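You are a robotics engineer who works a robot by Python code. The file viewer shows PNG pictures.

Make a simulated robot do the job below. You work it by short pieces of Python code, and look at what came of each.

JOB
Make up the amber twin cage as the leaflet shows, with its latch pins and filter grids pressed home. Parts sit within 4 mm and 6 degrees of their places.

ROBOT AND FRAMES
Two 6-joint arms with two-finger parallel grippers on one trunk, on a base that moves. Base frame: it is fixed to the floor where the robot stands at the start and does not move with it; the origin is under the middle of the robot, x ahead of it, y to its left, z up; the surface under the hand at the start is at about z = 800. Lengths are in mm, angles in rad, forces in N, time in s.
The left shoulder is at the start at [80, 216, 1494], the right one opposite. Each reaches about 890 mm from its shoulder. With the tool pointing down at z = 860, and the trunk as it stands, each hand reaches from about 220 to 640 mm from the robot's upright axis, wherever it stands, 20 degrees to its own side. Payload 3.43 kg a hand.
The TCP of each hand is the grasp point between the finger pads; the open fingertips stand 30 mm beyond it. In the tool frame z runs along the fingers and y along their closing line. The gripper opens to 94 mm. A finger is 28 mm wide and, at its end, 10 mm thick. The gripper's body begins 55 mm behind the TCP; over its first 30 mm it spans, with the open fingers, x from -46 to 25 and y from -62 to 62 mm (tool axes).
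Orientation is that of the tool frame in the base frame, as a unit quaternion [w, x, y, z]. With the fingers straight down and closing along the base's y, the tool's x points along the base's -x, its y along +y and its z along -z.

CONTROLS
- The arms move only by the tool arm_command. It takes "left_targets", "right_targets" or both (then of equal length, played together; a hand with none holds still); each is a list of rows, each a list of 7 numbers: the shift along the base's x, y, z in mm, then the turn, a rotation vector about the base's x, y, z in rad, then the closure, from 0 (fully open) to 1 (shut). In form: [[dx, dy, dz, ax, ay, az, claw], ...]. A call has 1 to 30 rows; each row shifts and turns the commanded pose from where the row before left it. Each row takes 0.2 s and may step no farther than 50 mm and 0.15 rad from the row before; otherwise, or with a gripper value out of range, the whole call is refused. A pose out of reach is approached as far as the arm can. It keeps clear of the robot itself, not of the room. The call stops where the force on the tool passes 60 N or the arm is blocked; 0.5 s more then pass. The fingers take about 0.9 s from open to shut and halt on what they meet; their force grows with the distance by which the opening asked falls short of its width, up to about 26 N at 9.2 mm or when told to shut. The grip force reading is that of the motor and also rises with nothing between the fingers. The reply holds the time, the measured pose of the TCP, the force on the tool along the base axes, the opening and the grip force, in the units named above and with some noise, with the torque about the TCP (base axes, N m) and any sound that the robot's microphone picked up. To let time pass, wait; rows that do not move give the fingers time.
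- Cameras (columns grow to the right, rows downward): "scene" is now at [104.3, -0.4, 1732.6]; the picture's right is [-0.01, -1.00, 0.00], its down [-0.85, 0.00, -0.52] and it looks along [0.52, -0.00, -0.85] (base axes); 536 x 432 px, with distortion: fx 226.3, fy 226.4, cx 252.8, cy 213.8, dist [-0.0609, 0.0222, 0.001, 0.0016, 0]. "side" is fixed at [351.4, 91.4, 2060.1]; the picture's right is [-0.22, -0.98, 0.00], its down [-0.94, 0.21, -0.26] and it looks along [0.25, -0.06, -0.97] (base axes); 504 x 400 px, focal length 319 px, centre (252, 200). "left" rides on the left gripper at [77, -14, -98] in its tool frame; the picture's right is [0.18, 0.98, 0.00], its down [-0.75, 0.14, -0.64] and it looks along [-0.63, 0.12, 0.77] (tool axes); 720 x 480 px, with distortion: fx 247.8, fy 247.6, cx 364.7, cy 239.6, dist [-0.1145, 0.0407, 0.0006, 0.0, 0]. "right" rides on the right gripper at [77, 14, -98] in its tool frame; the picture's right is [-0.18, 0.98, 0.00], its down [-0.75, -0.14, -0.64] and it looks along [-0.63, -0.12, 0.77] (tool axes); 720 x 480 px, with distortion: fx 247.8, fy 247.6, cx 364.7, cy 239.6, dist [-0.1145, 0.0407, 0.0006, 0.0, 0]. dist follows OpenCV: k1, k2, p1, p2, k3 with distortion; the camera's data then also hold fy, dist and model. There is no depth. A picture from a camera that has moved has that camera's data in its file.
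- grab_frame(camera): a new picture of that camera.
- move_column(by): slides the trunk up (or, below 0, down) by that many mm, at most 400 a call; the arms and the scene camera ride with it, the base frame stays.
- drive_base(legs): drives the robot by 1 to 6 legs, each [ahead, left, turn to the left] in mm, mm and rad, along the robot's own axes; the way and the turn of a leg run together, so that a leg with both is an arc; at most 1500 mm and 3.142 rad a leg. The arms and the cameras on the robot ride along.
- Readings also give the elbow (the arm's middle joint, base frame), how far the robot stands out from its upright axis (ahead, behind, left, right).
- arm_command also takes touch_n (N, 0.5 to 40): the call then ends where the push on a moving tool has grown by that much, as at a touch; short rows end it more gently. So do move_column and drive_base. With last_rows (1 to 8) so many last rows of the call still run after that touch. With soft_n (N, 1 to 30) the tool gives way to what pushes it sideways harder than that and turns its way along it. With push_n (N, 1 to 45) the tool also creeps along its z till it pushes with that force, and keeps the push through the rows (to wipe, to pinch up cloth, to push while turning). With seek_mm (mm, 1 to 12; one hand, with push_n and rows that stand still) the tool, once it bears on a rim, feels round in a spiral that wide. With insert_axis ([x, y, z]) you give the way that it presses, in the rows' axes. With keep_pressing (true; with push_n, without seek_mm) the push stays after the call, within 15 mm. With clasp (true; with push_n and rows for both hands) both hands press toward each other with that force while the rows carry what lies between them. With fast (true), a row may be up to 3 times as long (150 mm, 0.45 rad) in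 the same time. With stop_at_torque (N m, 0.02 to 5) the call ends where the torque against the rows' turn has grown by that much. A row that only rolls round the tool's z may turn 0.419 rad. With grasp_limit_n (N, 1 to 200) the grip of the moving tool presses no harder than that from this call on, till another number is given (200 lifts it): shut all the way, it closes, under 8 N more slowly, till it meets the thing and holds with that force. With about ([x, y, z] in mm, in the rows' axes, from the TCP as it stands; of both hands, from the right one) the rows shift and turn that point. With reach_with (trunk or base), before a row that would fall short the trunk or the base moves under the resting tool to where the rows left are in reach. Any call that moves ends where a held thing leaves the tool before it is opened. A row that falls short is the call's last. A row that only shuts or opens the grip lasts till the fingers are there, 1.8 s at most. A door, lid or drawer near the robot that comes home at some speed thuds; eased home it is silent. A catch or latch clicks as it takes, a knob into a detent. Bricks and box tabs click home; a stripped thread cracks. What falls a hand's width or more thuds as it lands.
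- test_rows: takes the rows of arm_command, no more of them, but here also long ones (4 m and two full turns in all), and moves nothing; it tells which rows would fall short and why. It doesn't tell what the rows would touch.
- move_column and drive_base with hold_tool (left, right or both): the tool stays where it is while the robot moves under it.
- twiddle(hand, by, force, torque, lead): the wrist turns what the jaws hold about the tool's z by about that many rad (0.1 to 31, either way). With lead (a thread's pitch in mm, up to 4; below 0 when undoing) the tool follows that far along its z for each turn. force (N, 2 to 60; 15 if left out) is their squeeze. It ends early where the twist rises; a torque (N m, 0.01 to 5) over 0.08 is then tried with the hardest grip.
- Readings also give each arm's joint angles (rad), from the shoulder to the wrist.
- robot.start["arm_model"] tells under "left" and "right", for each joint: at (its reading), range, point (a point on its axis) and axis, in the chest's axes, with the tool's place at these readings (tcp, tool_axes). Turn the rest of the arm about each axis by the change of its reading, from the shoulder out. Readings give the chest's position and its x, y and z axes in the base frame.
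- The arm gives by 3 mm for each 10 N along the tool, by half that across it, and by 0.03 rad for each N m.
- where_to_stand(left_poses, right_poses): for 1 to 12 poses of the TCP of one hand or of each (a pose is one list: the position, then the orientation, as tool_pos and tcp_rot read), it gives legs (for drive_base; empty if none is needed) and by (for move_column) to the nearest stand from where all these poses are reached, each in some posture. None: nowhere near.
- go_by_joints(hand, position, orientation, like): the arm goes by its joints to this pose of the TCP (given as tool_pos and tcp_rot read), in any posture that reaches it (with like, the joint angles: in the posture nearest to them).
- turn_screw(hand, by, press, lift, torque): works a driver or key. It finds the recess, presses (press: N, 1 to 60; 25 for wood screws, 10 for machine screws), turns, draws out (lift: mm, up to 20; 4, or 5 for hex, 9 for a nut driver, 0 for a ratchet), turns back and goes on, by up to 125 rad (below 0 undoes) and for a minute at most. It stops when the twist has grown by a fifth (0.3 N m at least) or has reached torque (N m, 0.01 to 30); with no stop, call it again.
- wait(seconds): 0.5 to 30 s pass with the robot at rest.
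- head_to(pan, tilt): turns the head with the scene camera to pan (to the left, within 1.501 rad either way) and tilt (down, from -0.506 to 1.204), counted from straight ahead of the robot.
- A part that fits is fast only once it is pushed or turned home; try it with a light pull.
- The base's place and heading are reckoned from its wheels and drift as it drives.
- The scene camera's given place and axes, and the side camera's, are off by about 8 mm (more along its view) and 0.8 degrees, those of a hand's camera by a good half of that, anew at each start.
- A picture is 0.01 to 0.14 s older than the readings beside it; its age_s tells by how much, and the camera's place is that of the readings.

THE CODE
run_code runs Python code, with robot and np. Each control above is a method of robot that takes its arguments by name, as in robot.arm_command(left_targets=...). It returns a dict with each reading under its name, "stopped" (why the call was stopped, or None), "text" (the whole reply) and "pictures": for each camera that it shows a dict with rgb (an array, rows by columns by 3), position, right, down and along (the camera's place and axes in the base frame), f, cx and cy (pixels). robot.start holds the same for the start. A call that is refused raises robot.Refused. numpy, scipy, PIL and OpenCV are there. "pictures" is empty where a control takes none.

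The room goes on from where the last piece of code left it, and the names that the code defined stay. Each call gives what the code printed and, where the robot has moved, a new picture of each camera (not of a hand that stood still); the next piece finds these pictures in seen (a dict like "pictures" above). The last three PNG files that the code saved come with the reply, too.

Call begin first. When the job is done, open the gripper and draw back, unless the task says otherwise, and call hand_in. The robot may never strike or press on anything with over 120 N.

Request:
begin()

```text
The code runs in /workdir/runs/start0.
clock: 0.0
left_tool_pos: [586.5, 250.5, 1067.4]
left_tcp_rot: [0.0, 0.0, 1.0, 0.001]
left_contact_force: [-0.2, 0.0, -0.4]
left_moment: [0.0, 0.02, 0.02]
left_finger_gap: 94.2
left_grasp_force: 0.0
left_joint angles: [0.068, 0.478, 0.0, 1.473, 0.0, -1.951, -0.068]
left_elbow: [281.2, 230.3, 1190.1]
right_tool_pos: [548.8, -176.3, 1067.5]
right_tcp_rot: [0.0, 0.0, 1.0, 0.0]
right_contact_force: [-0.8, 0.0, 0.8]
right_moment: [0.0, -0.01, 0.0]
right_finger_gap: 93.9
right_grasp_force: 0.1
right_joint angles: [-0.084, 0.374, 0.0, 1.637, 0.0, -2.011, 0.084]
right_elbow: [245.5, -203.1, 1168.8]
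trunk travel left (down, up): [-826.0, 14.0]
robot x, y, heading: [3.5, -0.1, 0.001]
stands out: [633.0, 332.0, 312.0, 304.0]
chest position: [0.9, 1.5, 1493.7]
chest axes: [[1.0, 0.0, -0.0003], [0.0, 1.0, 0.0], [0.0003, 0.0, 1.0]]
head pan, tilt: [-0.005, 1.021]
at 0 s; pictures: scene, right, left, side
```

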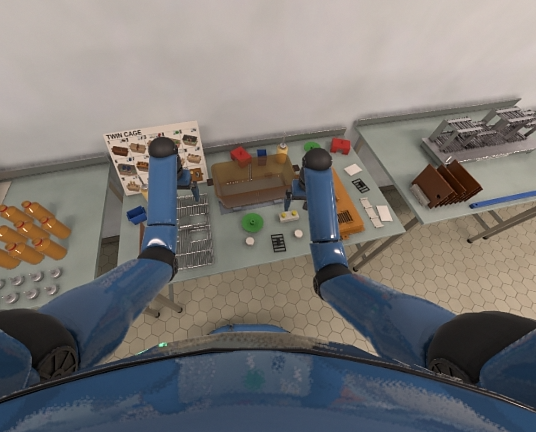

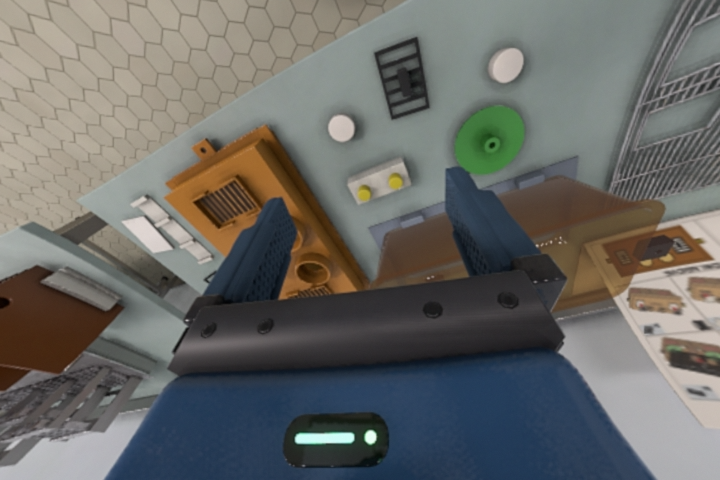

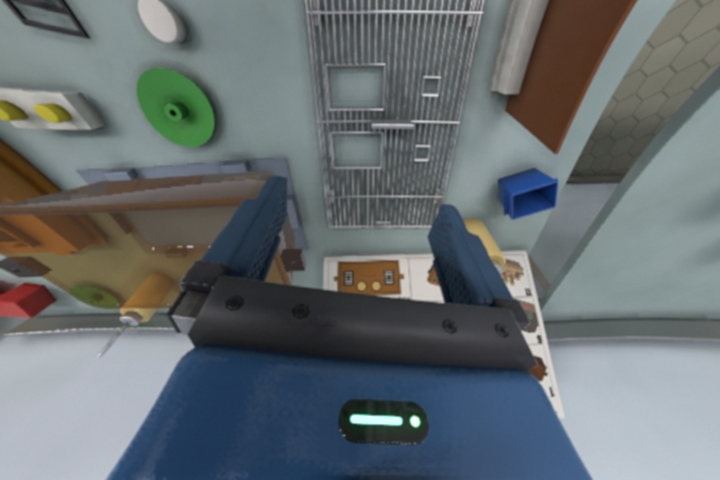

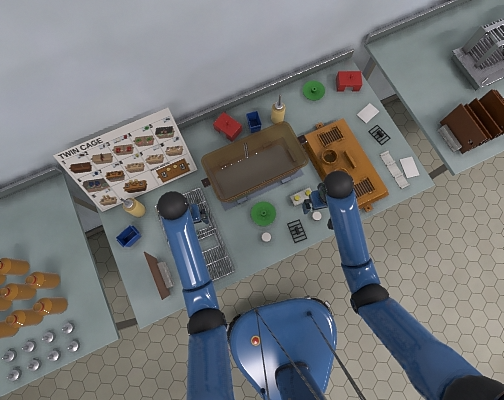

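```python
import numpy as np, cv2, os, json
from PIL import Image
print(os.getcwd())
S=robot.start
print(S.keys())
for k,v in S['pictures'].items():
    print(k,{a:(b if a!='rgb' else b.shape) for a,b in v.items()})
print(S['arm_model'])
def save(img,name,scale=1,box=None):
    if box is not None:
        x0,y0,x1,y1=box; img=img[y0:y1,x0:x1]
    if scale!=1: img=cv2.resize(img,None,fx=scale,fy=scale,interpolation=cv2.INTER_CUBIC)
    Image.fromarray(img).save(name)
save(S['pictures']['side']['rgb'],'a.png',4,(40,50,450,340))
save(S['pictures']['scene']['rgb'],'b.png',4,(90,100,420,300))
```

```text
/workdir/runs/start0
dict_keys(['stopped', 'text', 'clock', 'left_tool_pos', 'left_tcp_rot', 'left_contact_force', 'left_moment', 'left_finger_gap', 'left_grasp_force', 'left_joint angles', 'left_elbow', 'right_tool_pos', 'right_tcp_rot', 'right_contact_force', 'right_moment', 'right_finger_gap', 'right_grasp_force', 'right_joint angles', 'right_elbow', 'trunk travel left (down, up)', 'robot x, y, heading', 'stands out', 'chest position', 'chest axes', 'head pan, tilt', 'pictures', 'arm_model'])
scene {'position': array([ 1.0430e+02, -4.0000e-01,  1.7326e+03]), 'right': array([-0.0057, -1.    ,  0.    ]), 'down': array([-0.8524,  0.0049, -0.5228]), 'along': array([ 0.5228, -0.003 , -0.8524]), 'f': 226.3, 'cx': 252.8, 'cy': 213.8, 'fy': 226.4, 'dist': array([-0.0609,  0.0222,  0.001 ,  0.0016,  0.    ]), 'model': 'radial', 'age_s': 0.044, 'rgb': (432, 536, 3)}
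right {'position': array([ 470.9, -163.1, 1164.6]), 'right': array([1.854e-01, 9.827e-01, 8.000e-04]), 'down': array([ 0.7535, -0.1427,  0.6418]), 'along': array([ 0.6307, -0.1183, -0.7669]), 'f': 247.8, 'cx': 364.7, 'cy': 239.6, 'fy': 247.6, 'dist': array([-0.1145,  0.0407,  0.0006,  0.    ,  0.    ]), 'model': 'radial', 'age_s': 0.034, 'rgb': (480, 720, 3)}
left {'position': array([ 510.7,  235.6, 1166. ]), 'right': array([-1.855e-01,  9.826e-01,  7.000e-04]), 'down': array([0.7529, 0.1416, 0.6427]), 'along': array([ 0.6314,  0.1197, -0.7661]), 'f': 247.8, 'cx': 364.7, 'cy': 239.6, 'fy': 247.6, 'dist': array([-0.1145,  0.0407,  0.0006,  0.    ,  0.    ]), 'model': 'radial', 'age_s': 0.044, 'rgb': (480, 720, 3)}
side {'position': array([ 351.4,   91.4, 2060.1]), 'right': array([-0.2176, -0.976 ,  0.    ]), 'down': array([-0.9429,  0.2102, -0.2584]), 'along': array([ 0.2522, -0.0562, -0.966 ]), 'f': 319.3, 'cx': 252.0, 'cy': 200.0, 'age_s': 0.115, 'rgb': (400, 504, 3)}
{'left': {'at': [0.06772, 0.4777, 0.0, 1.47376, 0.0, -1.95128, -0.06772], 'range': [[-1.8675, 1.8675], [-1.15192, 2.16421], [0.0, 0.0], [0.03491, 2.56563], [-2.86234, 2.86234], [-2.00713, 2.00713], [-3.00197, 3.00197]], 'point': [[79.6, 215.6, 102.1], [79.6, 215.6, 0.2], [129.5, 219.0, -96.3], [278.7, 229.1, -304.6], [386.5, 236.4, -301.2], [586.6, 250.0, -220.9], [586.6, 250.0, -290.9]], 'axis': [[-0.0003, 0.0, 1.0], [0.0677, -0.9977, 0.0], [0.0, 0.0, 0.0], [0.0677, -0.9977, 0.0], [-0.9263, -0.0628, -0.3716], [0.0677, -0.9977, 0.0], [-0.0003, -0.0001, 1.0]], 'slides': [False, False, False, False, False, False, False], 'tcp': [586.6, 250.0, -425.9], 'tool_axes': [[-1.0, 0.0, -0.0003], [0.0, 1.0, 0.0001], [0.0003, 0.0001, -1.0]]}, 'right': {'at': [-0.08412, 0.37385, 0.0, 1.63782, 0.0, -2.00992, 0.08412], 'range':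 [[-1.8675, 1.8675], [-1.15192, 2.16421], [0.0, 0.0], [0.03491, 2.56563], [-2.86234, 2.86234], [-2.00713, 2.00713], [-3.00197, 3.00197]], 'point': [[79.6, -215.7, 102.1], [79.6, -215.7, 0.2], [119.2, -212.3, -101.0], [245.9, -201.6, -323.6], [353.2, -192.6, -313.7], [547.8, -176.2, -221.5], [547.9, -176.2, -291.5]], 'axis': [[0.0003, 0.0, -1.0], [0.0841, -0.9965, 0.0], [0.0, 0.0, 0.0], [0.0841, -0.9965, 0.0], [0.9011, 0.076, 0.4269], [0.084, -0.9965, 0.0001], [0.0019, 0.0001, -1.0]], 'slides': [False, False, False, False, False, False, False], 'tcp': [548.2, -176.1, -426.5], 'tool_axes': [[-1.0, 0.0, -0.0019], [0.0, 1.0, 0.0001], [0.0019, 0.0001, -1.0]]}}
at 0 s; pictures: a.png, b.png
```

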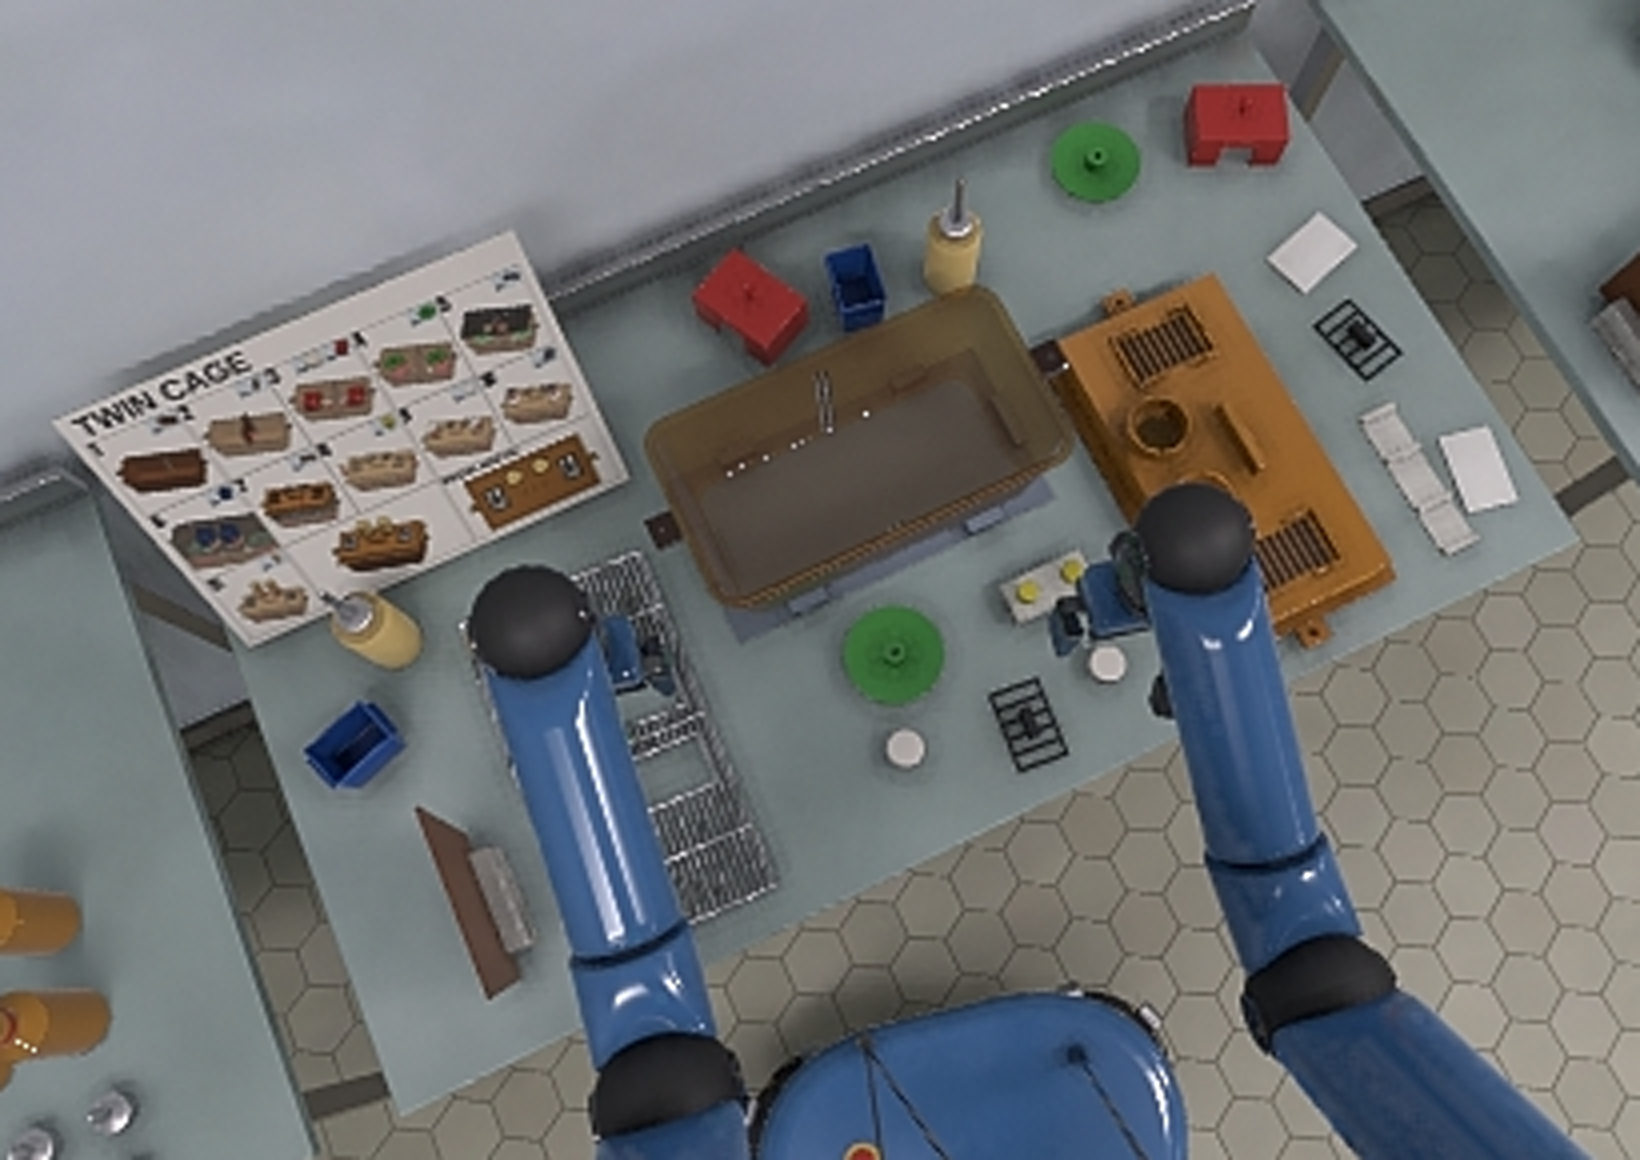

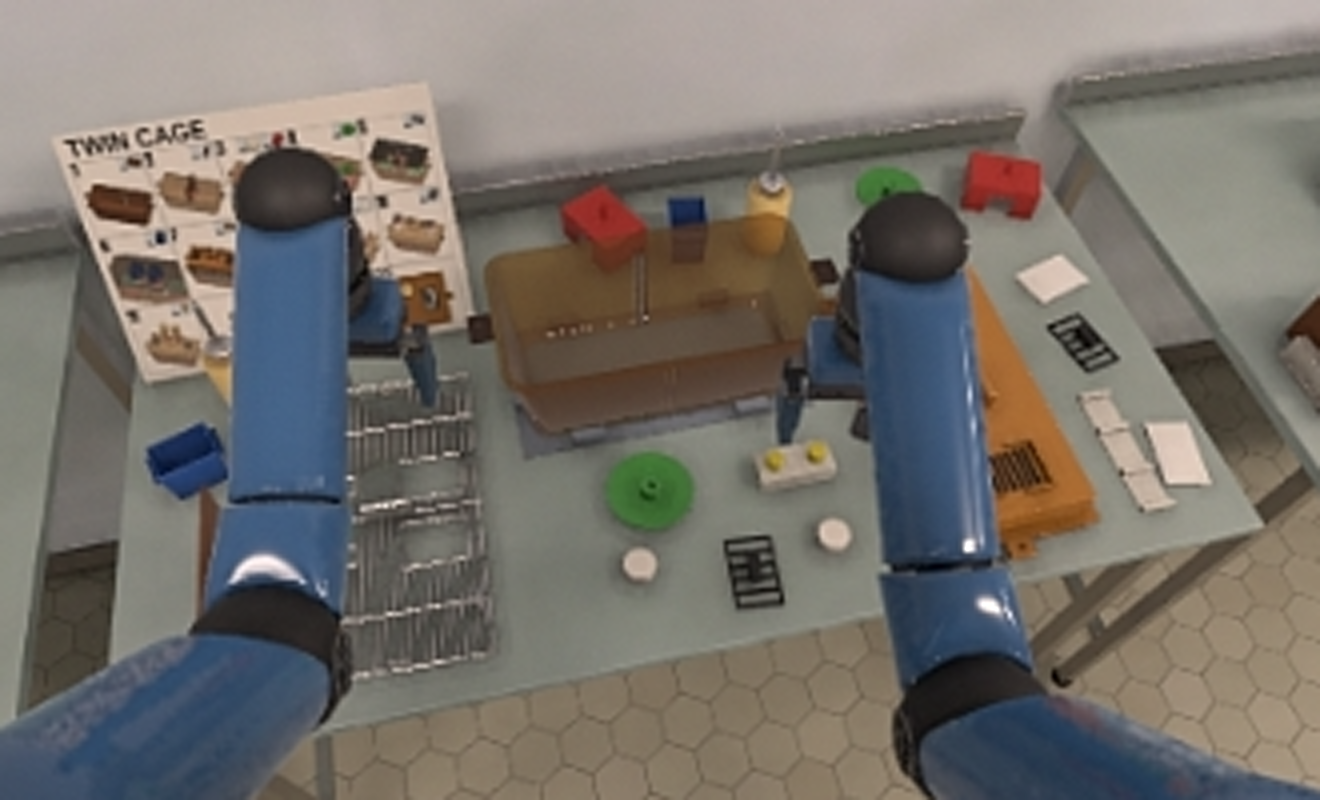

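```python
lib = r'''
import numpy as np, cv2, time
from PIL import Image, ImageDraw
from scipy.spatial.transform import Rotation as Rot
np.set_printoptions(precision=3,suppress=True,linewidth=160)
def save(img,name,scale=1,box=None):
    if box is not None:
        x0,y0,x1,y1=[int(v) for v in box]; img=img[max(y0,0):y1,max(x0,0):x1]
    if scale!=1: img=cv2.resize(img,None,fx=scale,fy=scale,interpolation=cv2.INTER_CUBIC)
    Image.fromarray(np.ascontiguousarray(img)).save(name)
def Kd(c):
    K=np.array([[c['f'],0,c['cx']],[0,c.get('fy',c['f']),c['cy']],[0,0,1.]])
    d=np.array(c.get('dist',np.zeros(5)),float)
    return K,d
def camR(c):
    R=np.array([c['right'],c['down'],c['along']],float).T
    u,s,vt=np.linalg.svd(R); return u@vt
def ray(c,uv):
    K,d=Kd(c)
    uv=np.array(uv,float).reshape(-1,1,2)
    n=cv2.undistortPointsIter(uv,K,d,None,None,(3,50,1e-9)).reshape(-1,2)
    v=np.c_[n,np.ones(len(n))]@camR(c).T
    return v/np.linalg.norm(v,axis=1)[:,None]
def bp(c,uv,z):
    v=ray(c,uv); p=np.array(c['position'],float)
    t=(z-p[2])/v[:,2]
    o=p+v*t[:,None]
    return o[0] if np.ndim(uv)==1 else o
def proj(c,P):
    K,d=Kd(c)
    P=np.array(P,float); one=P.ndim==1
    Q=(P.reshape(-1,3)-np.array(c['position']))@camR(c)
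    x=Q[:,0]/Q[:,2]; y=Q[:,1]/Q[:,2]; r2=x*x+y*y
    rad=1+d[0]*r2+d[1]*r2*r2+d[4]*r2**3
    xd=x*rad+2*d[2]*x*y+d[3]*(r2+2*x*x); yd=y*rad+d[2]*(r2+2*y*y)+2*d[3]*x*y
    o=np.c_[K[0,0]*xd+K[0,2],K[1,1]*yd+K[1,2]]
    o[Q[:,2]<=1]=-1e4
    return o[0] if one else o
def tri(obs):
    A=np.zeros((3,3));b=np.zeros(3);L=[]
    for c,uv in obs:
        v=ray(c,uv)[0];p=np.array(c['position'],float);M=np.eye(3)-np.outer(v,v);A+=M;b+=M@p;L.append((M,p))
    X=np.linalg.solve(A,b)
    return X,[float(np.round(np.linalg.norm(M@(X-p)),2)) for M,p in L]
def q2R(q): return Rot.from_quat([q[1],q[2],q[3],q[0]]).as_matrix()
def R2q(R):
    q=Rot.from_matrix(R).as_quat(); return [float(q[3]),float(q[0]),float(q[1]),float(q[2])]
def Rz(a): return Rot.from_rotvec([0,0,a]).as_matrix()
def Ry(a): return Rot.from_rotvec([0,a,0]).as_matrix()
def Rx(a): return Rot.from_rotvec([a,0,0]).as_matrix()
RD=np.array([[-1,0,0],[0,1,0],[0,0,-1.]])
def down(deg=0): return Rz(np.radians(deg))@RD
def warp_plane(c,O,ex,ey,w,h,s=2.0):
    """picture of the plane: O centre, ex to the right, ey up; w,h mm; s px/mm"""
    W,H=int(w*s),int(h*s)
    uu,vv=np.meshgrid((np.arange(W)-W/2)/s,(H/2-np.arange(H))/s)
    P=np.array(O,float)+uu[...,None]*np.array(ex,float)+vv[...,None]*np.array(ey,float)
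    uv=proj(c,P.reshape(-1,3)).reshape(H,W,2).astype(np.float32)
    return cv2.remap(c['rgb'],uv[...,0],uv[...,1],cv2.INTER_CUBIC)
'''
open('lib.py','w').write(lib); exec(lib)
sd=S['pictures']['side']; sc=S['pictures']['scene']
def sp(u,v): return (u/4+40-0.375,v/4+50-0.375)
def cp(u,v): return (u/4+90-0.375,v/4+100-0.375)
for n,a,b in [('leafBL',(250,645),(143,384)),('leafTL',(53,421),(54,137)),('leafTR',(514,231),(428,84)),('tableFR',(1578,541),(1262,528)),('wheel',(895,652),(651,488)),('cap1',(905,748),(640,565)),('cap2',(1107,663),(833,535)),('tabL',(662,530),(480,328)),('tabR',(1046,355),(823,271)),('pin1',(1028,592),(774,460)),('pin2',(1072,572),(817,453)),('bottle',(960,182),(777,128))]:
    print(n,tri([(sd,sp(*a)),(sc,cp(*b))]))
for n,a in [('tableFL',(402,1113)),('tableFR',(1578,541)),('tableBR',(1240,35)),('leafBR',(630,480)),('leafBL',(250,645))]:
    print(n,bp(sd,sp(*a),800))
```

```text
leafBL (array([737.392, 594.834, 878.588]), [8.75, 8.75])
leafTL (array([ 873.868,  619.534, 1125.86 ]), [2.97, 2.97])
leafTR (array([ 974.392,  242.07 , 1106.764]), [1.85, 1.85])
tableFR (array([ 584.09 , -739.928,  780.149]), [4.01, 4.01])
wheel (array([607.397,  -6.29 , 847.636]), [5.11, 5.11])
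cap1 (array([514.15 ,   5.717, 845.241]), [5.41, 5.41])
cap2 (array([ 555.739, -208.816,  829.67 ]), [5.06, 5.06])
tabL (array([734.898, 180.141, 974.197]), [2.98, 2.98])
tabR (array([ 835.589, -204.816,  952.339]), [2.3, 2.3])
pin1 (array([ 635.356, -145.264,  860.302]), [4.93, 4.93])
pin2 (array([ 647.283, -194.866,  854.973]), [3.73, 3.73])
bottle (array([ 981.008, -151.242, 1038.381]), [0.5, 0.5])
tableFL [293.473 527.272 800.   ]
tableFR [ 579.636 -731.525  800.   ]
tableBR [1245.155 -571.445  800.   ]
leafBR [859.079 213.908 800.   ]
leafBL [767.925 620.193 800.   ]
at 0 s; pictures: none, as the robot has not moved
```

```python
lib2 = r'''
ST={'r':robot.start}
CL={'left':0.0,'right':0.0}
def upd(r):
    ST['r']=r; return r
def pos(h): return np.array(ST['r'][h+'_tool_pos'],float)
def rot(h): return q2R(ST['r'][h+'_tcp_rot'])
def frc(h): return np.array(ST['r'][h+'_contact_force'],float)
def gap(h): return ST['r'][h+'_finger_gap']
def st(h,tag=''):
    r=ST['r'];R=rot(h)
    yaw=np.degrees(np.arctan2(-R[0,1],R[1,1]))
    print(tag,h,'pos',pos(h),'yaw %.1f'%yaw,'z',R[:,2],'F',frc(h),'M',r[h+'_moment'],'gap',gap(h),'grip',r[h+'_grasp_force'],'stopped:',r['stopped'],'t',r['clock'])
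    extra(r)
KNOWN=('clock','left_','right_','trunk travel','robot x','stands out','chest ','head pan')
def extra(r):
    for l in r['text'].split('\n'):
        if l.strip() and not l.startswith(KNOWN): print('   >>',l)
def mkrows(h,p=None,R=None,claw=None,step=40,astep=0.12,p0=None,R0=None,n=None):
    p0=pos(h) if p0 is None else np.array(p0,float); R0=rot(h) if R0 is None else R0
    d=np.zeros(3) if p is None else np.array(p,float)-p0
    w=np.zeros(3) if R is None else Rot.from_matrix(R@R0.T).as_rotvec()
    if n is None: n=int(max(1,np.ceil(np.linalg.norm(d)/step),np.ceil(np.linalg.norm(w)/astep)))
    c=CL[h] if claw is None else claw
    return [[*map(float,d/n),*map(float,w/n),float(c)] for i in range(n)]
def run(h,rows,**kw):
    r=None
    for i in range(0,len(rows),30):
        r=upd(robot.arm_command(**{h+'_targets':rows[i:i+30]},**kw))
        CL[h]=rows[min(i+29,len(rows)-1)][6]
        if r['stopped']: break
    return r
def move(h,p=None,R=None,claw=None,step=40,astep=0.12,fix=False,quiet=False,**kw):
    r=run(h,mkrows(h,p,R,claw,step,astep),**kw)
    if fix and not r['stopped']:
        r=run(h,mkrows(h,p,R,claw,step,astep)+[[0,0,0,0,0,0,CL[h]]])
    if not quiet or r['stopped']: st(h)
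    if p is not None and np.linalg.norm(pos(h)-np.array(p))>4 and not r['stopped']: print('   !! off target by',pos(h)-np.array(p))
    return r
def rel(h,d,step=40,claw=None,**kw):
    return move(h,pos(h)+np.array(d,float),None,claw,step,**kw)
def test(h,p=None,R=None):
    r=robot.test_rows(**{h+'_targets':mkrows(h,p,R,step=100,astep=0.3)})
    print(r['text']); return r
def grip(h,c,n=1,**kw):
    r=run(h,[[0,0,0,0,0,0,float(c)]]*n,**kw); st(h,'grip'); return r
def w2c(w): return float(np.clip(1-w/94.0,0,1))
def snap(cam):
    return robot.grab_frame(camera=cam)['pictures'][cam]
def waitf(h,s=0.5):
    r=upd(robot.wait(seconds=s)); st(h,'wait'); return r
'''
open('lib2.py','w').write(lib2); exec(lib2)
Rl=Rz(np.radians(13))@Ry(np.radians(-42))@RD
print(Rl)
r=test('left',[760,395,1085],Rl)
```

```text
[[-0.724 -0.225  0.652]
 [-0.167  0.974  0.151]
 [-0.669  0.    -0.743]]
every row is in reach
at 0 s; pictures: scene, side
```

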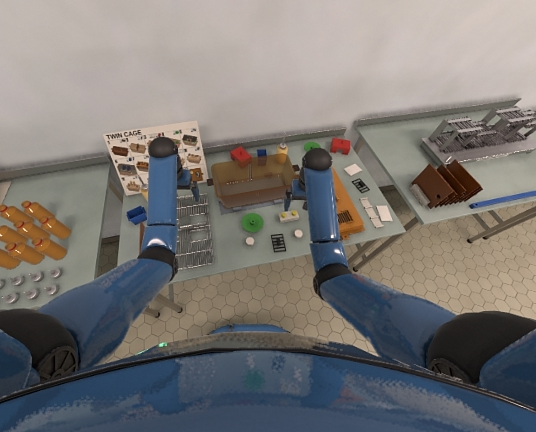

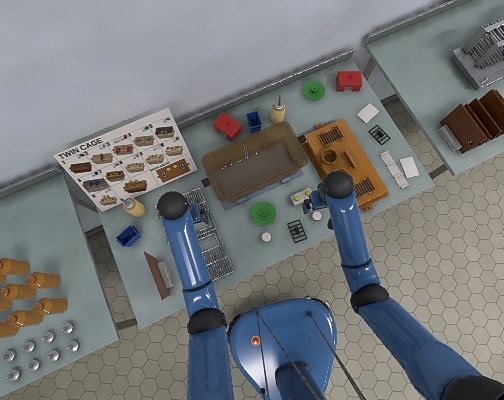

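```python
move('left',[745,375,1110],Rl)
c=snap('left')
save(c['rgb'][::-1,::-1],'a.png',2)
```

```text
left pos [ 745.9  374.1 1111.5] yaw 13.0 z [ 0.651  0.148 -0.745] F [ 0.2 -0.1 -0.7] M [0.0, 0.0, -0.02] gap 94.2 grip 0.1 stopped: None t 2.0
   >> left joints allow a turn about the tool's z of: [2.967, -2.967]
at 2 s; pictures: scene, left, side, a.png
```

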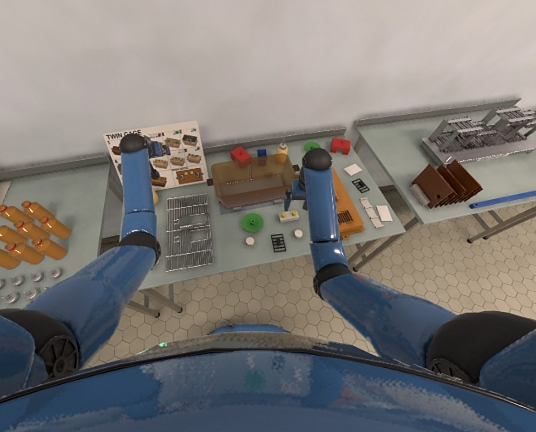

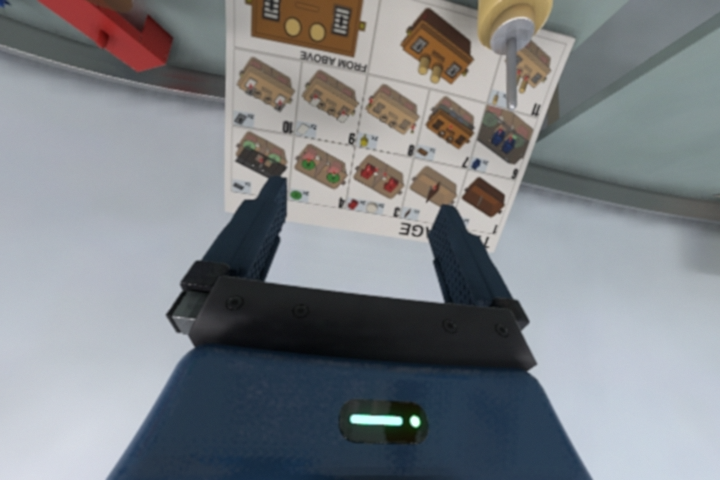

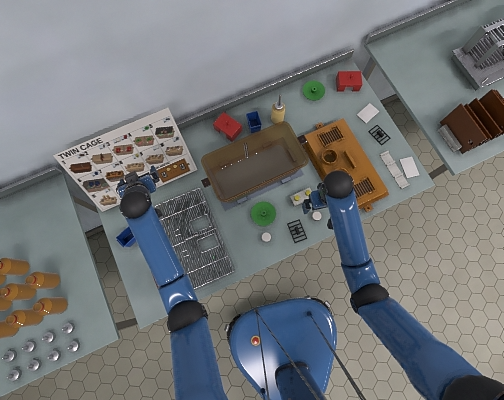

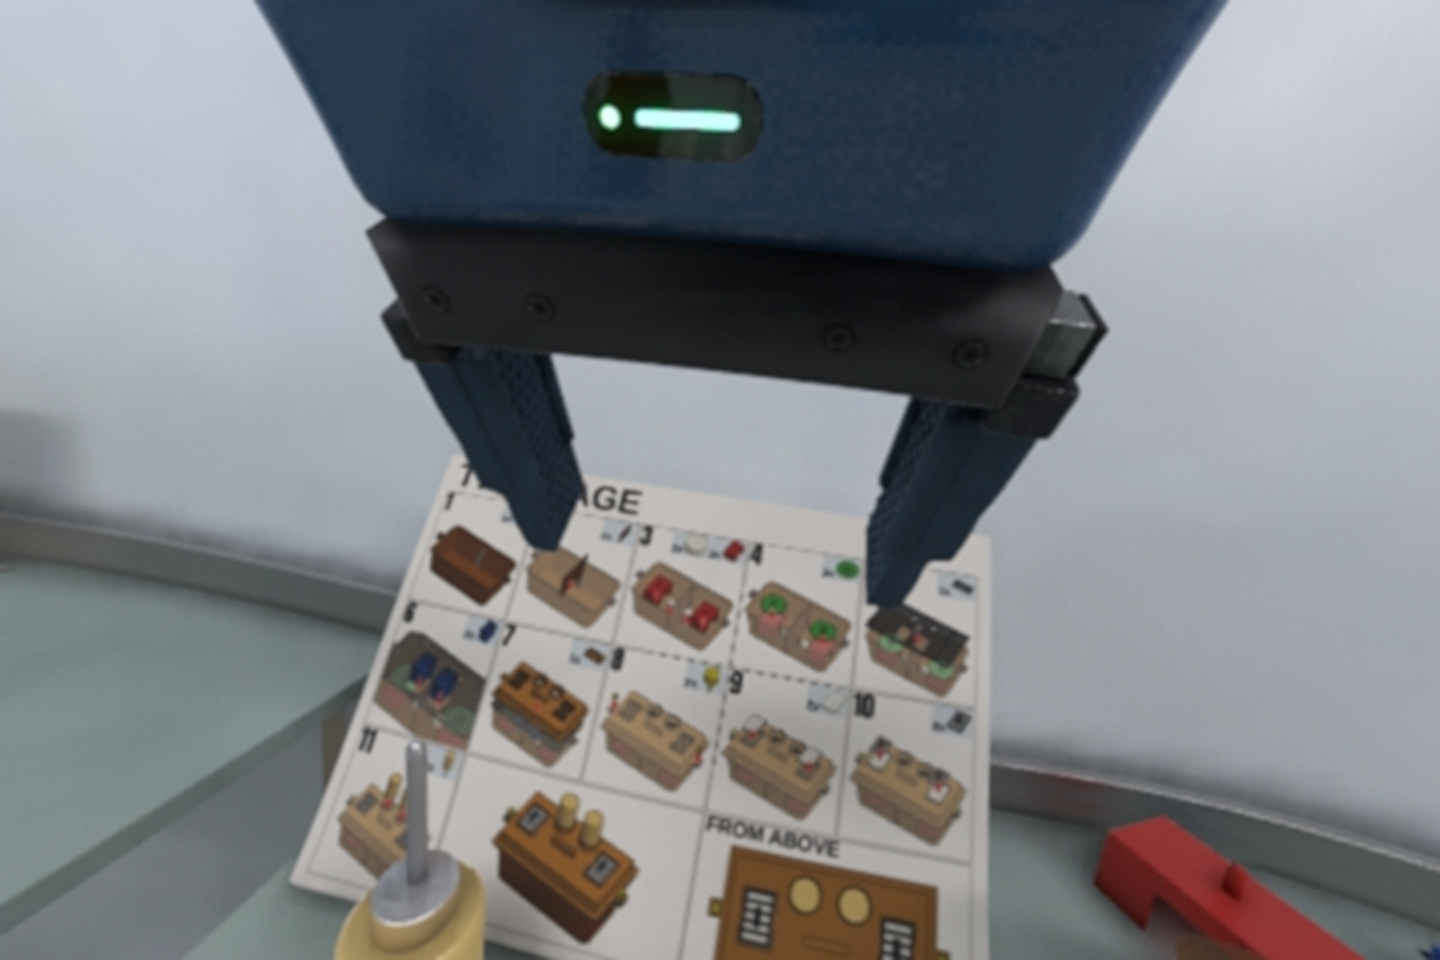

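```python
cL1=c
TL,e1=tri([(c,(495,251)),(sd,sp(53,421)),(sc,cp(54,137))]);print(TL,e1)
TR,e1=tri([(c,(225,212)),(sd,sp(514,231)),(sc,cp(428,84))]);print(TR,e1)
BL,e1=tri([(c,(574.5,38)),(sd,sp(250,645)),(sc,cp(143,384))]);print(BL,e1)
BR,e1=tri([(S['pictures']['left'],(324,257)),(sd,sp(630,480))]);print(BR,e1)
print('BL2',tri([(c,(574.5,38)),(S['pictures']['left'],(527,251))]))
print('spout',tri([(c,(512,108)),(sd,sp(322,594)),(sc,cp(197,305))]))
print(c['position'])
save(seen['side']['rgb'],'a.png',6,(40,95,240,260))
```

```text
[ 910.757  652.644 1077.102] [8.24, 9.2, 16.24]
[1004.919  252.425 1073.579] [5.53, 9.3, 8.83]
[758.734 610.97  840.965] [9.87, 8.04, 15.45]
[852.42  216.105 819.729] [4.23, 4.23]
BL2 (array([786.666, 645.753, 790.501]), [0.92, 0.92])
spout (array([ 731.498,  469.464, 1012.852]), [6.13, 3.41, 8.81])
[ 628.5  333.9 1134. ]
at 2 s; pictures: a.png
```

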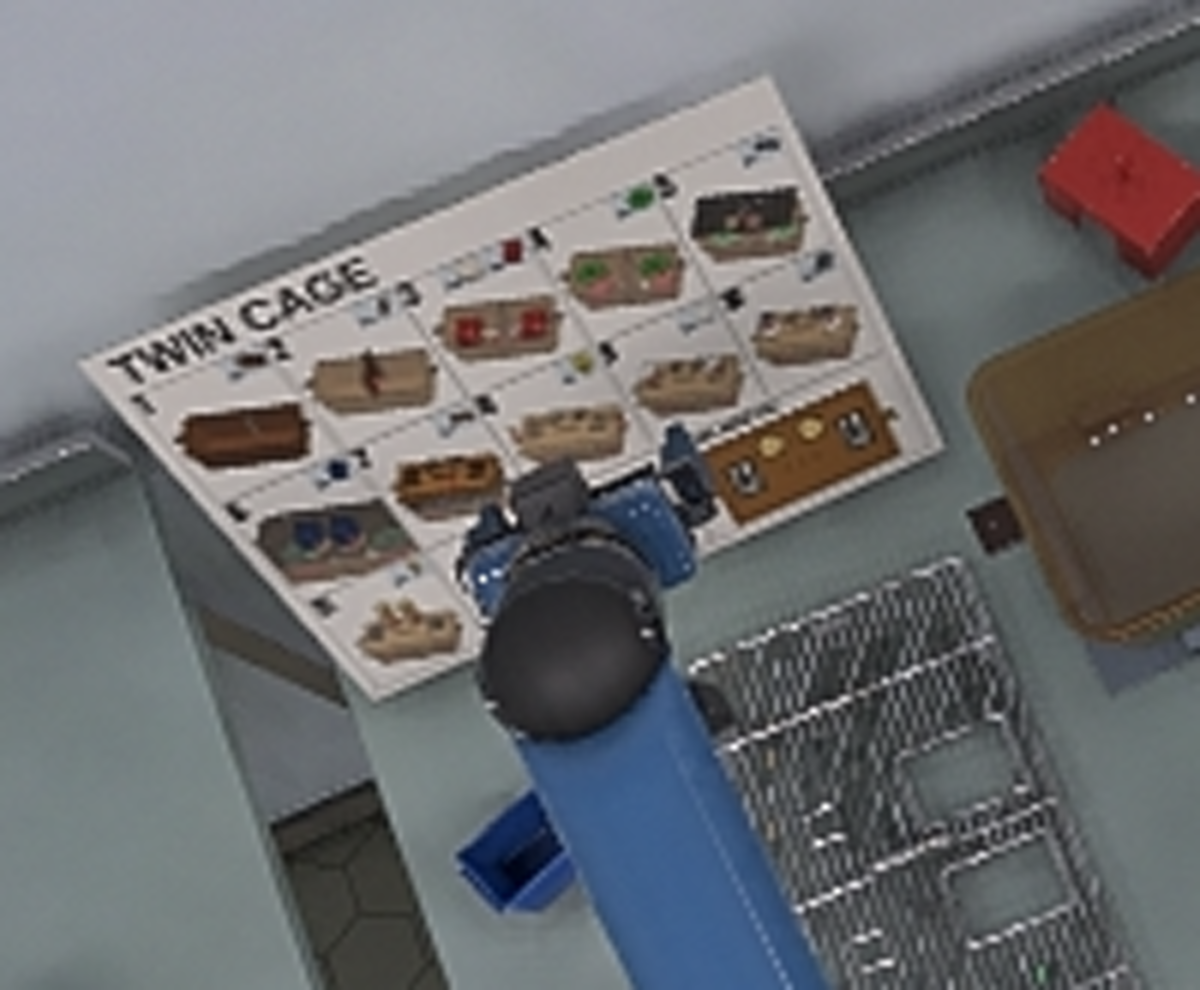

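```python
PICS=[]
def keep(cam,tag=''):
    r=robot.grab_frame(camera=cam); c=dict(r['pictures'][cam]); c['cam']=cam; c['tag']=tag
    c['base']=list(ST['r']['robot x, y, heading'])
    if cam in('left','right'): c['tp']=pos(cam); c['tR']=rot(cam)
    c['id']=len(PICS); PICS.append(c); return c
r=robot.grab_frame(camera='left'); print(r.keys(), r['text'])
keep('left');keep('right');keep('scene');keep('side')
r=upd(robot.move_column(by=-130,hold_tool='both')); print(r['text'])
Rl=Rz(np.radians(13))@Ry(np.radians(-52))@RD
move('left',[825,375,1090],Rl)
waitf('left')
c=keep('left')
save(c['rgb'][::-1,::-1],'a.png',2)
```

```text
dict_keys(['stopped', 'text', 'taken', 'pictures']) taken
clock: 2.5
left_tool_pos: [746.1, 374.1, 1111.1]
left_tcp_rot: [0.355, -0.106, 0.928, 0.039]
left_contact_force: [-0.3, 0.1, 0.0]
left_moment: [0.01, -0.04, 0.03]
left_finger_gap: 94.2
left_grasp_force: 0.0
left_joint angles: [0.237, 0.586, 0.0, 1.262, 0.012, -1.115, -0.012]
left_elbow: [302.2, 272.5, 1212.3]
right_tool_pos: [549.3, -176.1, 1067.1]
right_tcp_rot: [-0.001, 0.0, 1.0, 0.0]
right_contact_force: [-0.2, -0.2, 0.3]
right_moment: [0.0, 0.03, 0.02]
right_finger_gap: 93.9
right_grasp_force: 0.0
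right_joint angles: [-0.084, 0.375, 0.0, 1.635, 0.0, -2.009, 0.084]
right_elbow: [245.5, -203.1, 1168.8]
right hand out of reach, approached as far as the arm can: row 1
trunk travel left (down, up): [-824.0, 16.0]
robot x, y, heading: [3.5, -0.1, 0.001]
stands out: [788.0, 332.0, 438.0, 304.0]
chest position: [1.2, 1.7, 1493.7]
chest axes: [[1.0, 0.0, -0.0005], [0.0, 1.0, -0.0002], [0.0005, 0.0002, 1.0]]
head pan, tilt: [-0.005, 1.021]
 left pos [ 824.1  375.8 1088.2] yaw 12.8 z [ 0.769  0.176 -0.615] F [-0.9 -0.3  0. ] M [0.02, -0.02, 0.0] gap 94.2 grip 0.1 stopped: None t 3.7
   >> left joints allow a turn about the tool's z of: [2.967, -2.967]
wait left pos [ 824.6  375.8 1087.9] yaw 12.8 z [ 0.766  0.174 -0.618] F [-0.4  0.  -0.2] M [-0.01, -0.01, 0.02] gap 94.2 grip 0.1 stopped: None t 4.2
at 4 s; pictures: scene, left, side, a.png
```

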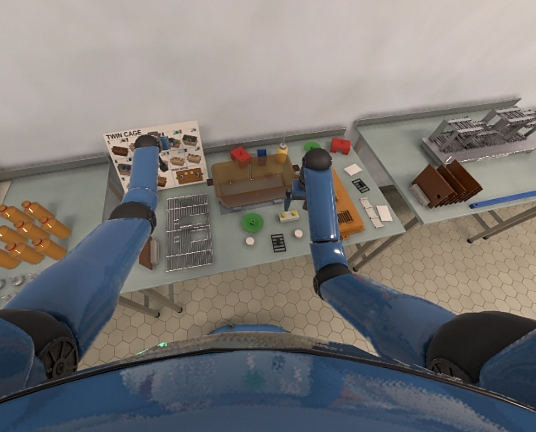

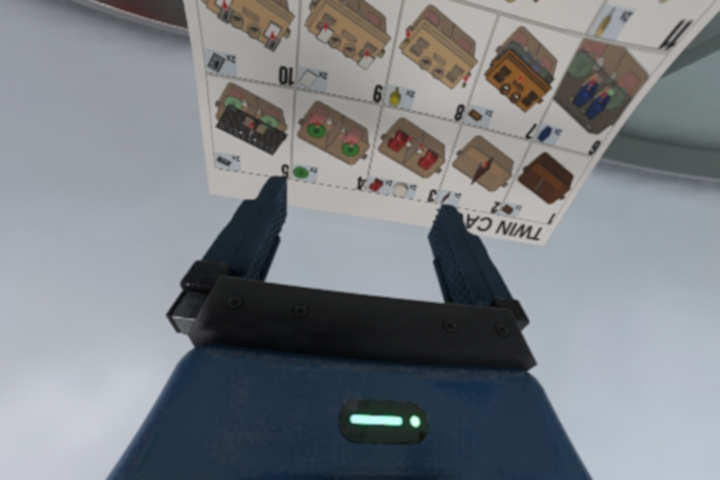

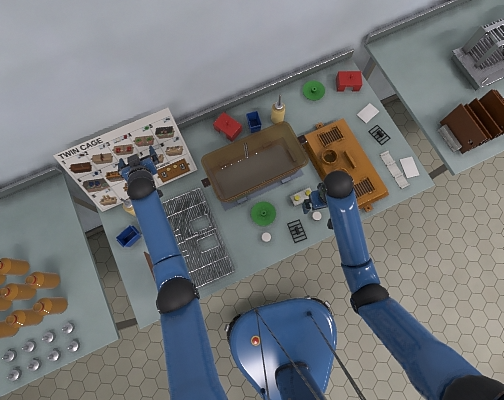

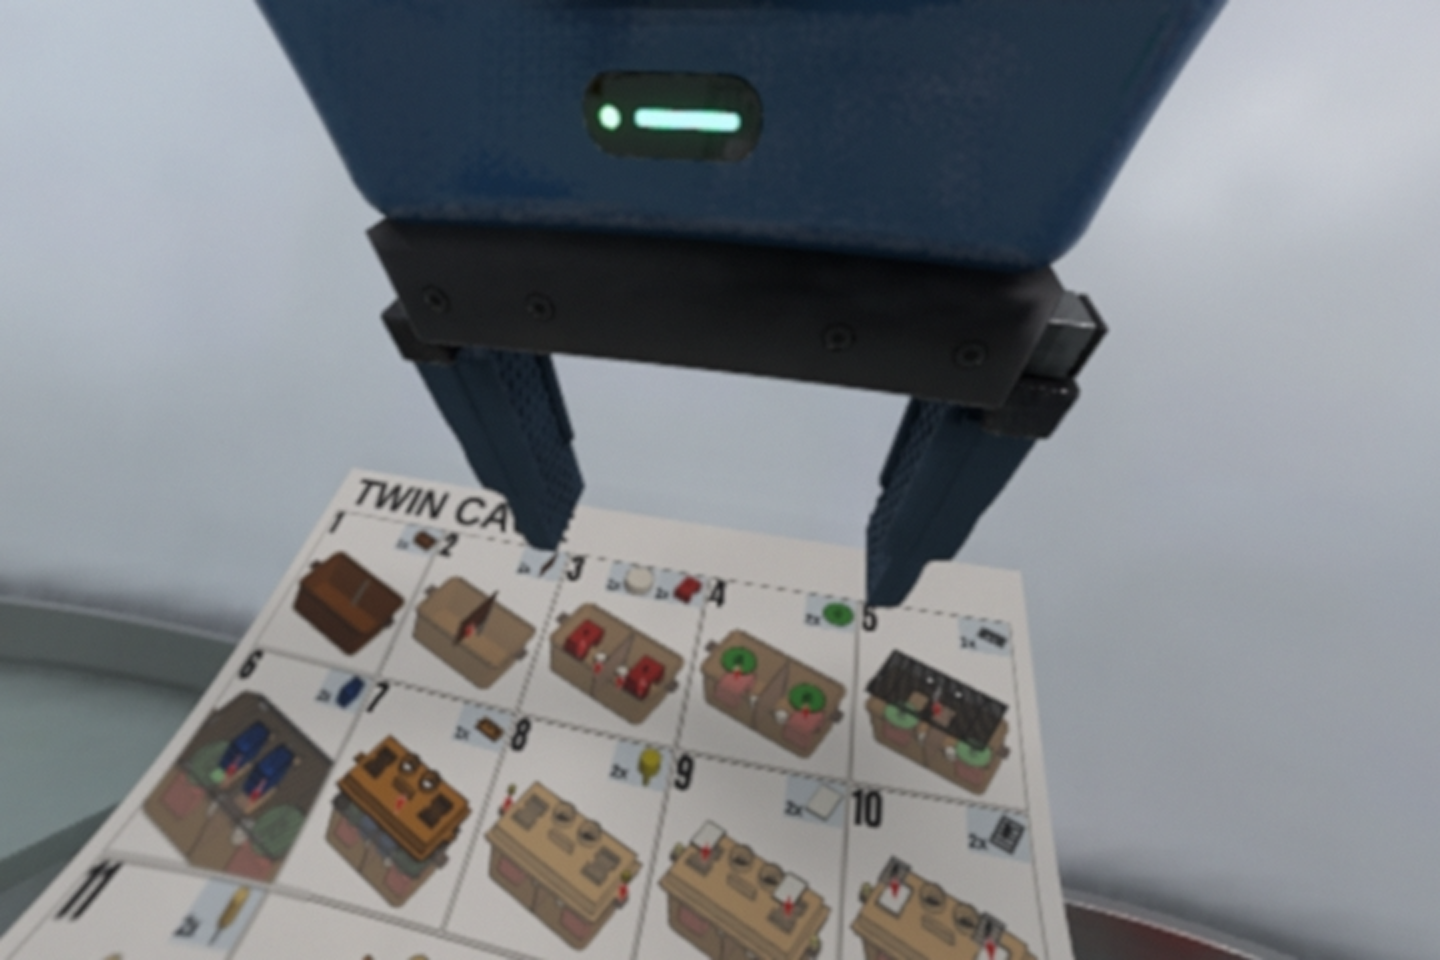

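```python
c2=PICS[-1]; c1=PICS[0]
TLx,e=tri([(c1,(495,251)),(c2,(544,245.5))]);print(TLx,e)
TRx,e=tri([(c1,(225,212)),(c2,(209,194))]);print(TRx,e)
sift=cv2.SIFT_create(contrastThreshold=0.01)
def feats(c,mask=None):
    g=cv2.cvtColor(c['rgb'],cv2.COLOR_RGB2GRAY)
    g=cv2.resize(g,None,fx=2,fy=2,interpolation=cv2.INTER_CUBIC)
    m=None if mask is None else cv2.resize(mask,None,fx=2,fy=2,interpolation=cv2.INTER_NEAREST)
    k,d=sift.detectAndCompute(g,m)
    return np.array([p.pt for p in k])/2-0.25,d
def match(f1,f2,ratio=0.75):
    ms=cv2.BFMatcher().knnMatch(f1[1],f2[1],k=2)
    return np.array([(m.queryIdx,m.trainIdx) for m,n in ms if m.distance<ratio*n.distance]).reshape(-1,2)
def handmask(h):
    m=np.full((480,720),255,np.uint8)
    poly=np.array([[85,479],[160,345],[155,305],[175,258],[235,190],[270,165],[298,170],[298,272],[420,285],[420,215],[440,195],[470,205],[535,295],[548,365],[615,479]])
    if h=='right': poly[:,0]=729-poly[:,0]; poly[:,1]-=5
    cv2.fillPoly(m,[poly],0); m[300:]=np.where(m[300:]>0,255,0); return m
f1=feats(c1,handmask('left'));f2=feats(c2,handmask('left'))
mm=match(f1,f2);P=[]
for i,j in mm:
    X,e=tri([(c1,f1[0][i]),(c2,f2[0][j])])
    if e[0]<1.5 and 780<X[0]<1050 and 800<X[2]<1100: P.append(X)
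P=np.array(P);print(len(P))
for it in range(4):
    m=P.mean(0);n=np.linalg.svd(P-m)[2][2];d=(P-m)@n
    P=P[np.abs(d)<max(2*d.std(),2)]
n=n*np.sign(n[2]);print(m,n,d.std(),len(P))
LFm,LFn=m,n
LFr=np.cross([0,0,1],n);LFr/=np.linalg.norm(LFr);LFu=np.cross(n,LFr);print(LFr,LFu)
print('tcp dist',(pos('left')-m)@n)
save(warp_plane(c2,m,LFr,LFu,480,340,3.2),'a.png')
```

```text
[ 916.464  658.944 1068.624] [1.37, 1.37]
[1013.286  255.727 1069.526] [0.18, 0.18]
213
[905.642 453.946 977.937] [-0.845 -0.199  0.496] 6.428525139971918 169
[ 0.229 -0.973  0.   ] [0.483 0.114 0.868]
tcp dist 138.5887703038676
at 4 s; pictures: a.png
```

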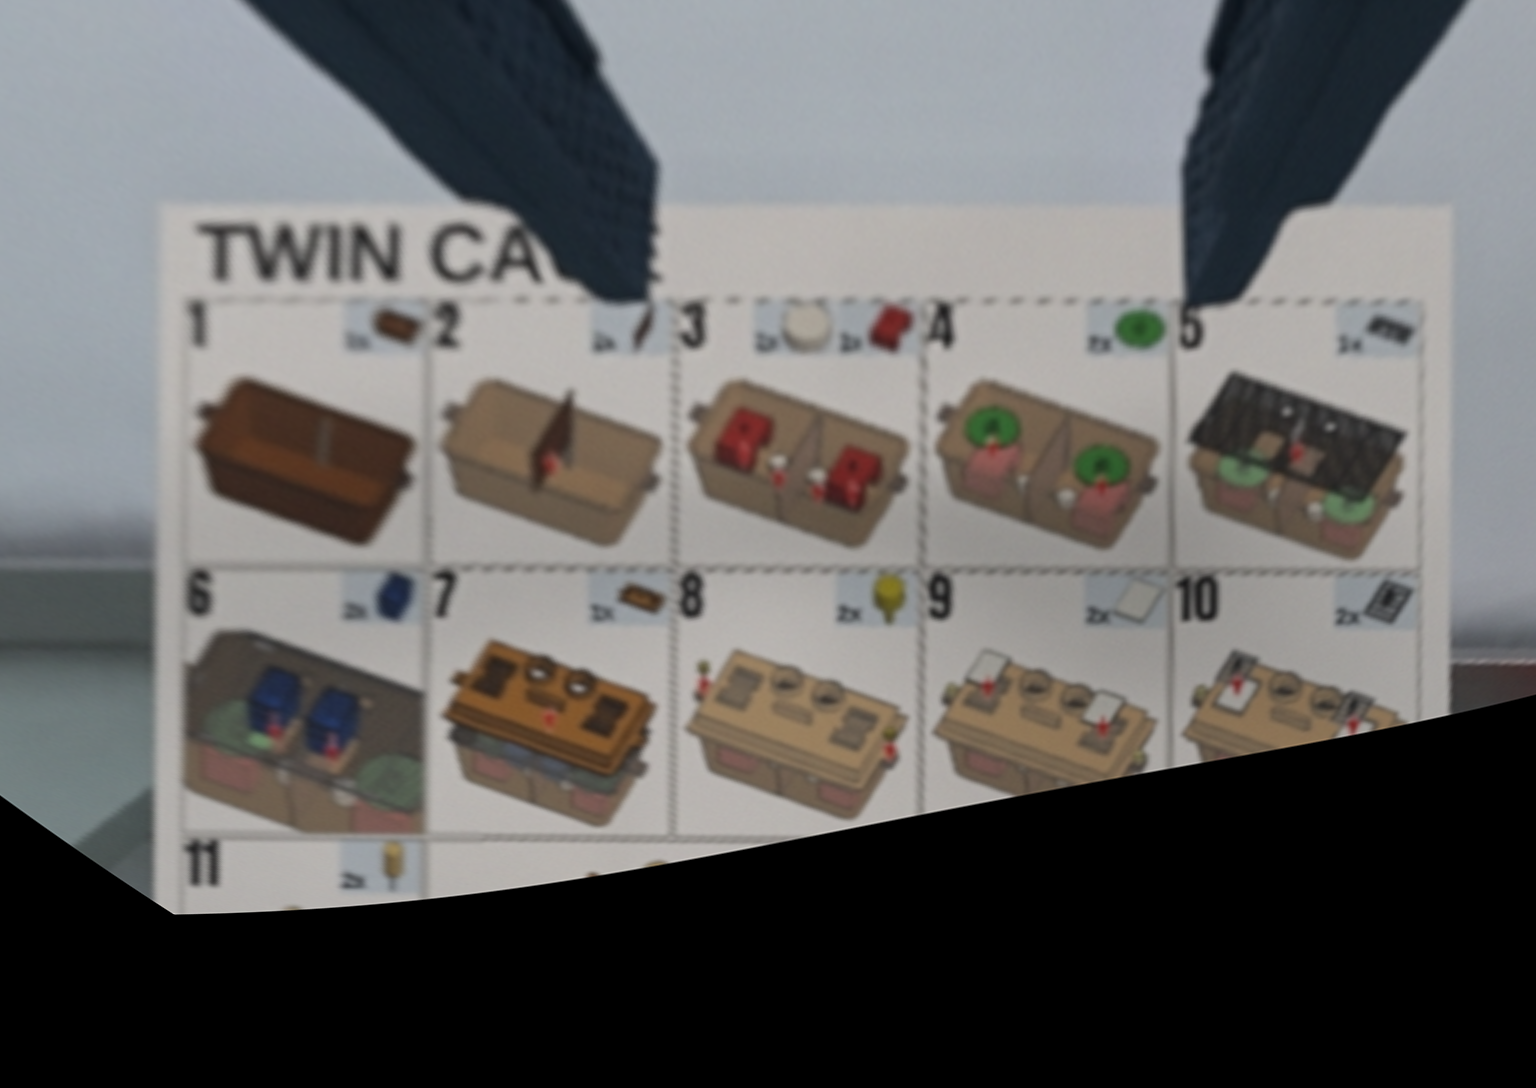

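```python
lib3=r'''
AM=robot.start['arm_model']
def fk(h,q):
    m=AM[h];R=np.eye(3);t=np.zeros(3);pts=[]
    for i in range(7):
        a=np.array(m['axis'][i],float);p=np.array(m['point'][i],float)
        pts.append(R@p+t)
        if np.linalg.norm(a)<0.5: continue
        Ri=Rot.from_rotvec(a/np.linalg.norm(a)*(q[i]-m['at'][i])).as_matrix()
        t=R@(p-Ri@p)+t;R=R@Ri
    TA=np.array(m['tool_axes']).T
    return R@np.array(m['tcp'])+t,R@TA,np.array(pts)
from scipy.optimize import least_squares
def ik(h,p,R,q0=None,chest=None):
    """p,R in base frame; chest=(pos,axes)"""
    if chest is None: chest=(np.array(ST['r']['chest position']),np.array(ST['r']['chest axes']).T)
    pc=chest[1].T@(np.array(p,float)-chest[0]);Rc=chest[1].T@R
    q0=np.array(ST['r'][h+'_joint angles'] if q0 is None else q0,float)
    idx=[0,1,3,4,5,6];rg=np.array(AM[h]['range'])[idx]
    def f(x):
        q=np.zeros(7);q[idx]=x;P,Q,_=fk(h,q)
        return np.r_[P-pc,200*Rot.from_matrix(Q@Rc.T).as_rotvec()]
    s=least_squares(f,np.clip(q0[idx],rg[:,0]+1e-3,rg[:,1]-1e-3),bounds=(rg[:,0],rg[:,1]))
    q=np.zeros(7);q[idx]=s.x
    return q,float(np.linalg.norm(s.fun)),fk(h,q)[2]@chest[1].T+chest[0]
'''
open('lib3.py','w').write(lib3); exec(lib3)
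q,e,pts=ik('left',pos('left'),rot('left'));print(q,e,ST['r']['left_joint angles'],pts[3],ST['r']['left_elbow'])
for cz in (1507,1400,1300):
  print('chest',cz)
  for z in (830,900,1000,1050,1100,1150,1200,1250):
    ok=[x for x in range(200,820,20) if ik('left',[x,216,z],RD,AM['left']['at'],(np.array([0,0,cz]),np.eye(3)))[1]<1]
    print(z,(min(ok),max(ok)) if ok else None)
```

```text
[ 0.207  0.792  0.     0.735 -0.023 -0.623  0.028] 7.664974143602717e-13 [0.208, 0.794, 0.0, 0.731, -0.028, -0.618, 0.033] [ 358.585  275.321 1265.579] [360.3, 272.9, 1267.5]
chest 1507
830 (200, 560)
900 (200, 620)
1000 (200, 680)
1050 (200, 700)
1100 (600, 720)
1150 (660, 740)
1200 (700, 740)
1250 (720, 760)
chest 1400
830 (200, 640)
900 (200, 680)
1000 (600, 720)
1050 (660, 740)
1100 (700, 740)
1150 (720, 760)
1200 (740, 760)
1250 (760, 760)
chest 1300
830 (200, 700)
900 (600, 720)
1000 (700, 740)
1050 (720, 760)
1100 (740, 760)
1150 (760, 760)
1200 None
1250 None
at 4 s; pictures: none, as the robot has not moved
```

```python
Rt=Ry(np.radians(-30))@RD
move('left',[600,260,1110],Rt)
move('right',[600,-200,1110],Rt)
r=upd(robot.drive_base(legs=[[0,0,0.228]]));print(r['stopped'],r['robot x, y, heading'])
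keep('scene');keep('side')
r=upd(robot.drive_base(legs=[[130,0,0]]));print(r['text'])
```

```text
left pos [ 600.2  258.9 1111.9] yaw 0.5 z [ 0.506  0.011 -0.863] F [ 0.2 -0.2  0.8] M [0.01, -0.01, -0.02] gap 94.2 grip 0.1 stopped: None t 6.2
   >> left joints allow a turn about the tool's z of: [2.793, -2.967]
 right pos [ 599.2 -202.6 1111.8] yaw -0.0 z [ 0.506 -0.002 -0.863] F [-0.2  0.1  0.5] M [-0.04, -0.01, 0.0] gap 93.9 grip 0.1 stopped: None t 7.5
   >> right joints allow a turn about the tool's z of: [2.967, -2.967]
None [2.9, 0.7, 0.231]
clock: 11.4
left_tool_pos: [652.2, 418.7, 1112.1]
left_tcp_rot: [0.258, -0.113, 0.959, 0.033]
left_contact_force: [0.5, 0.0, 0.5]
left_moment: [0.02, 0.04, 0.03]
left_finger_gap: 94.2
left_grasp_force: 0.1
left_joint angles: [0.098, 0.262, 0.0, 1.866, 0.042, -1.6, -0.08]
left_elbow: [278.4, 301.5, 1156.0]
right_tool_pos: [757.2, -28.1, 1110.1]
right_tcp_rot: [0.258, -0.111, 0.959, 0.029]
right_contact_force: [0.3, -0.4, -0.1]
right_moment: [-0.02, -0.01, 0.01]
right_finger_gap: 93.9
right_grasp_force: 0.1
right_joint angles: [-0.035, 0.257, 0.0, 1.866, -0.017, -1.595, 0.028]
right_elbow: [376.4, -129.0, 1151.3]
trunk travel left (down, up): [-826.0, 14.0]
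robot x, y, heading: [131.0, 30.0, 0.236]
stands out: [629.0, 401.0, 344.0, 345.0]
chest position: [127.0, 29.9, 1494.0]
chest axes: [[0.9736, 0.2284, -0.0011], [-0.2284, 0.9736, -0.0001], [0.001, 0.0003, 1.0]]
head pan, tilt: [-0.005, 1.021]
at 11 s; pictures: scene, right, left, side
```

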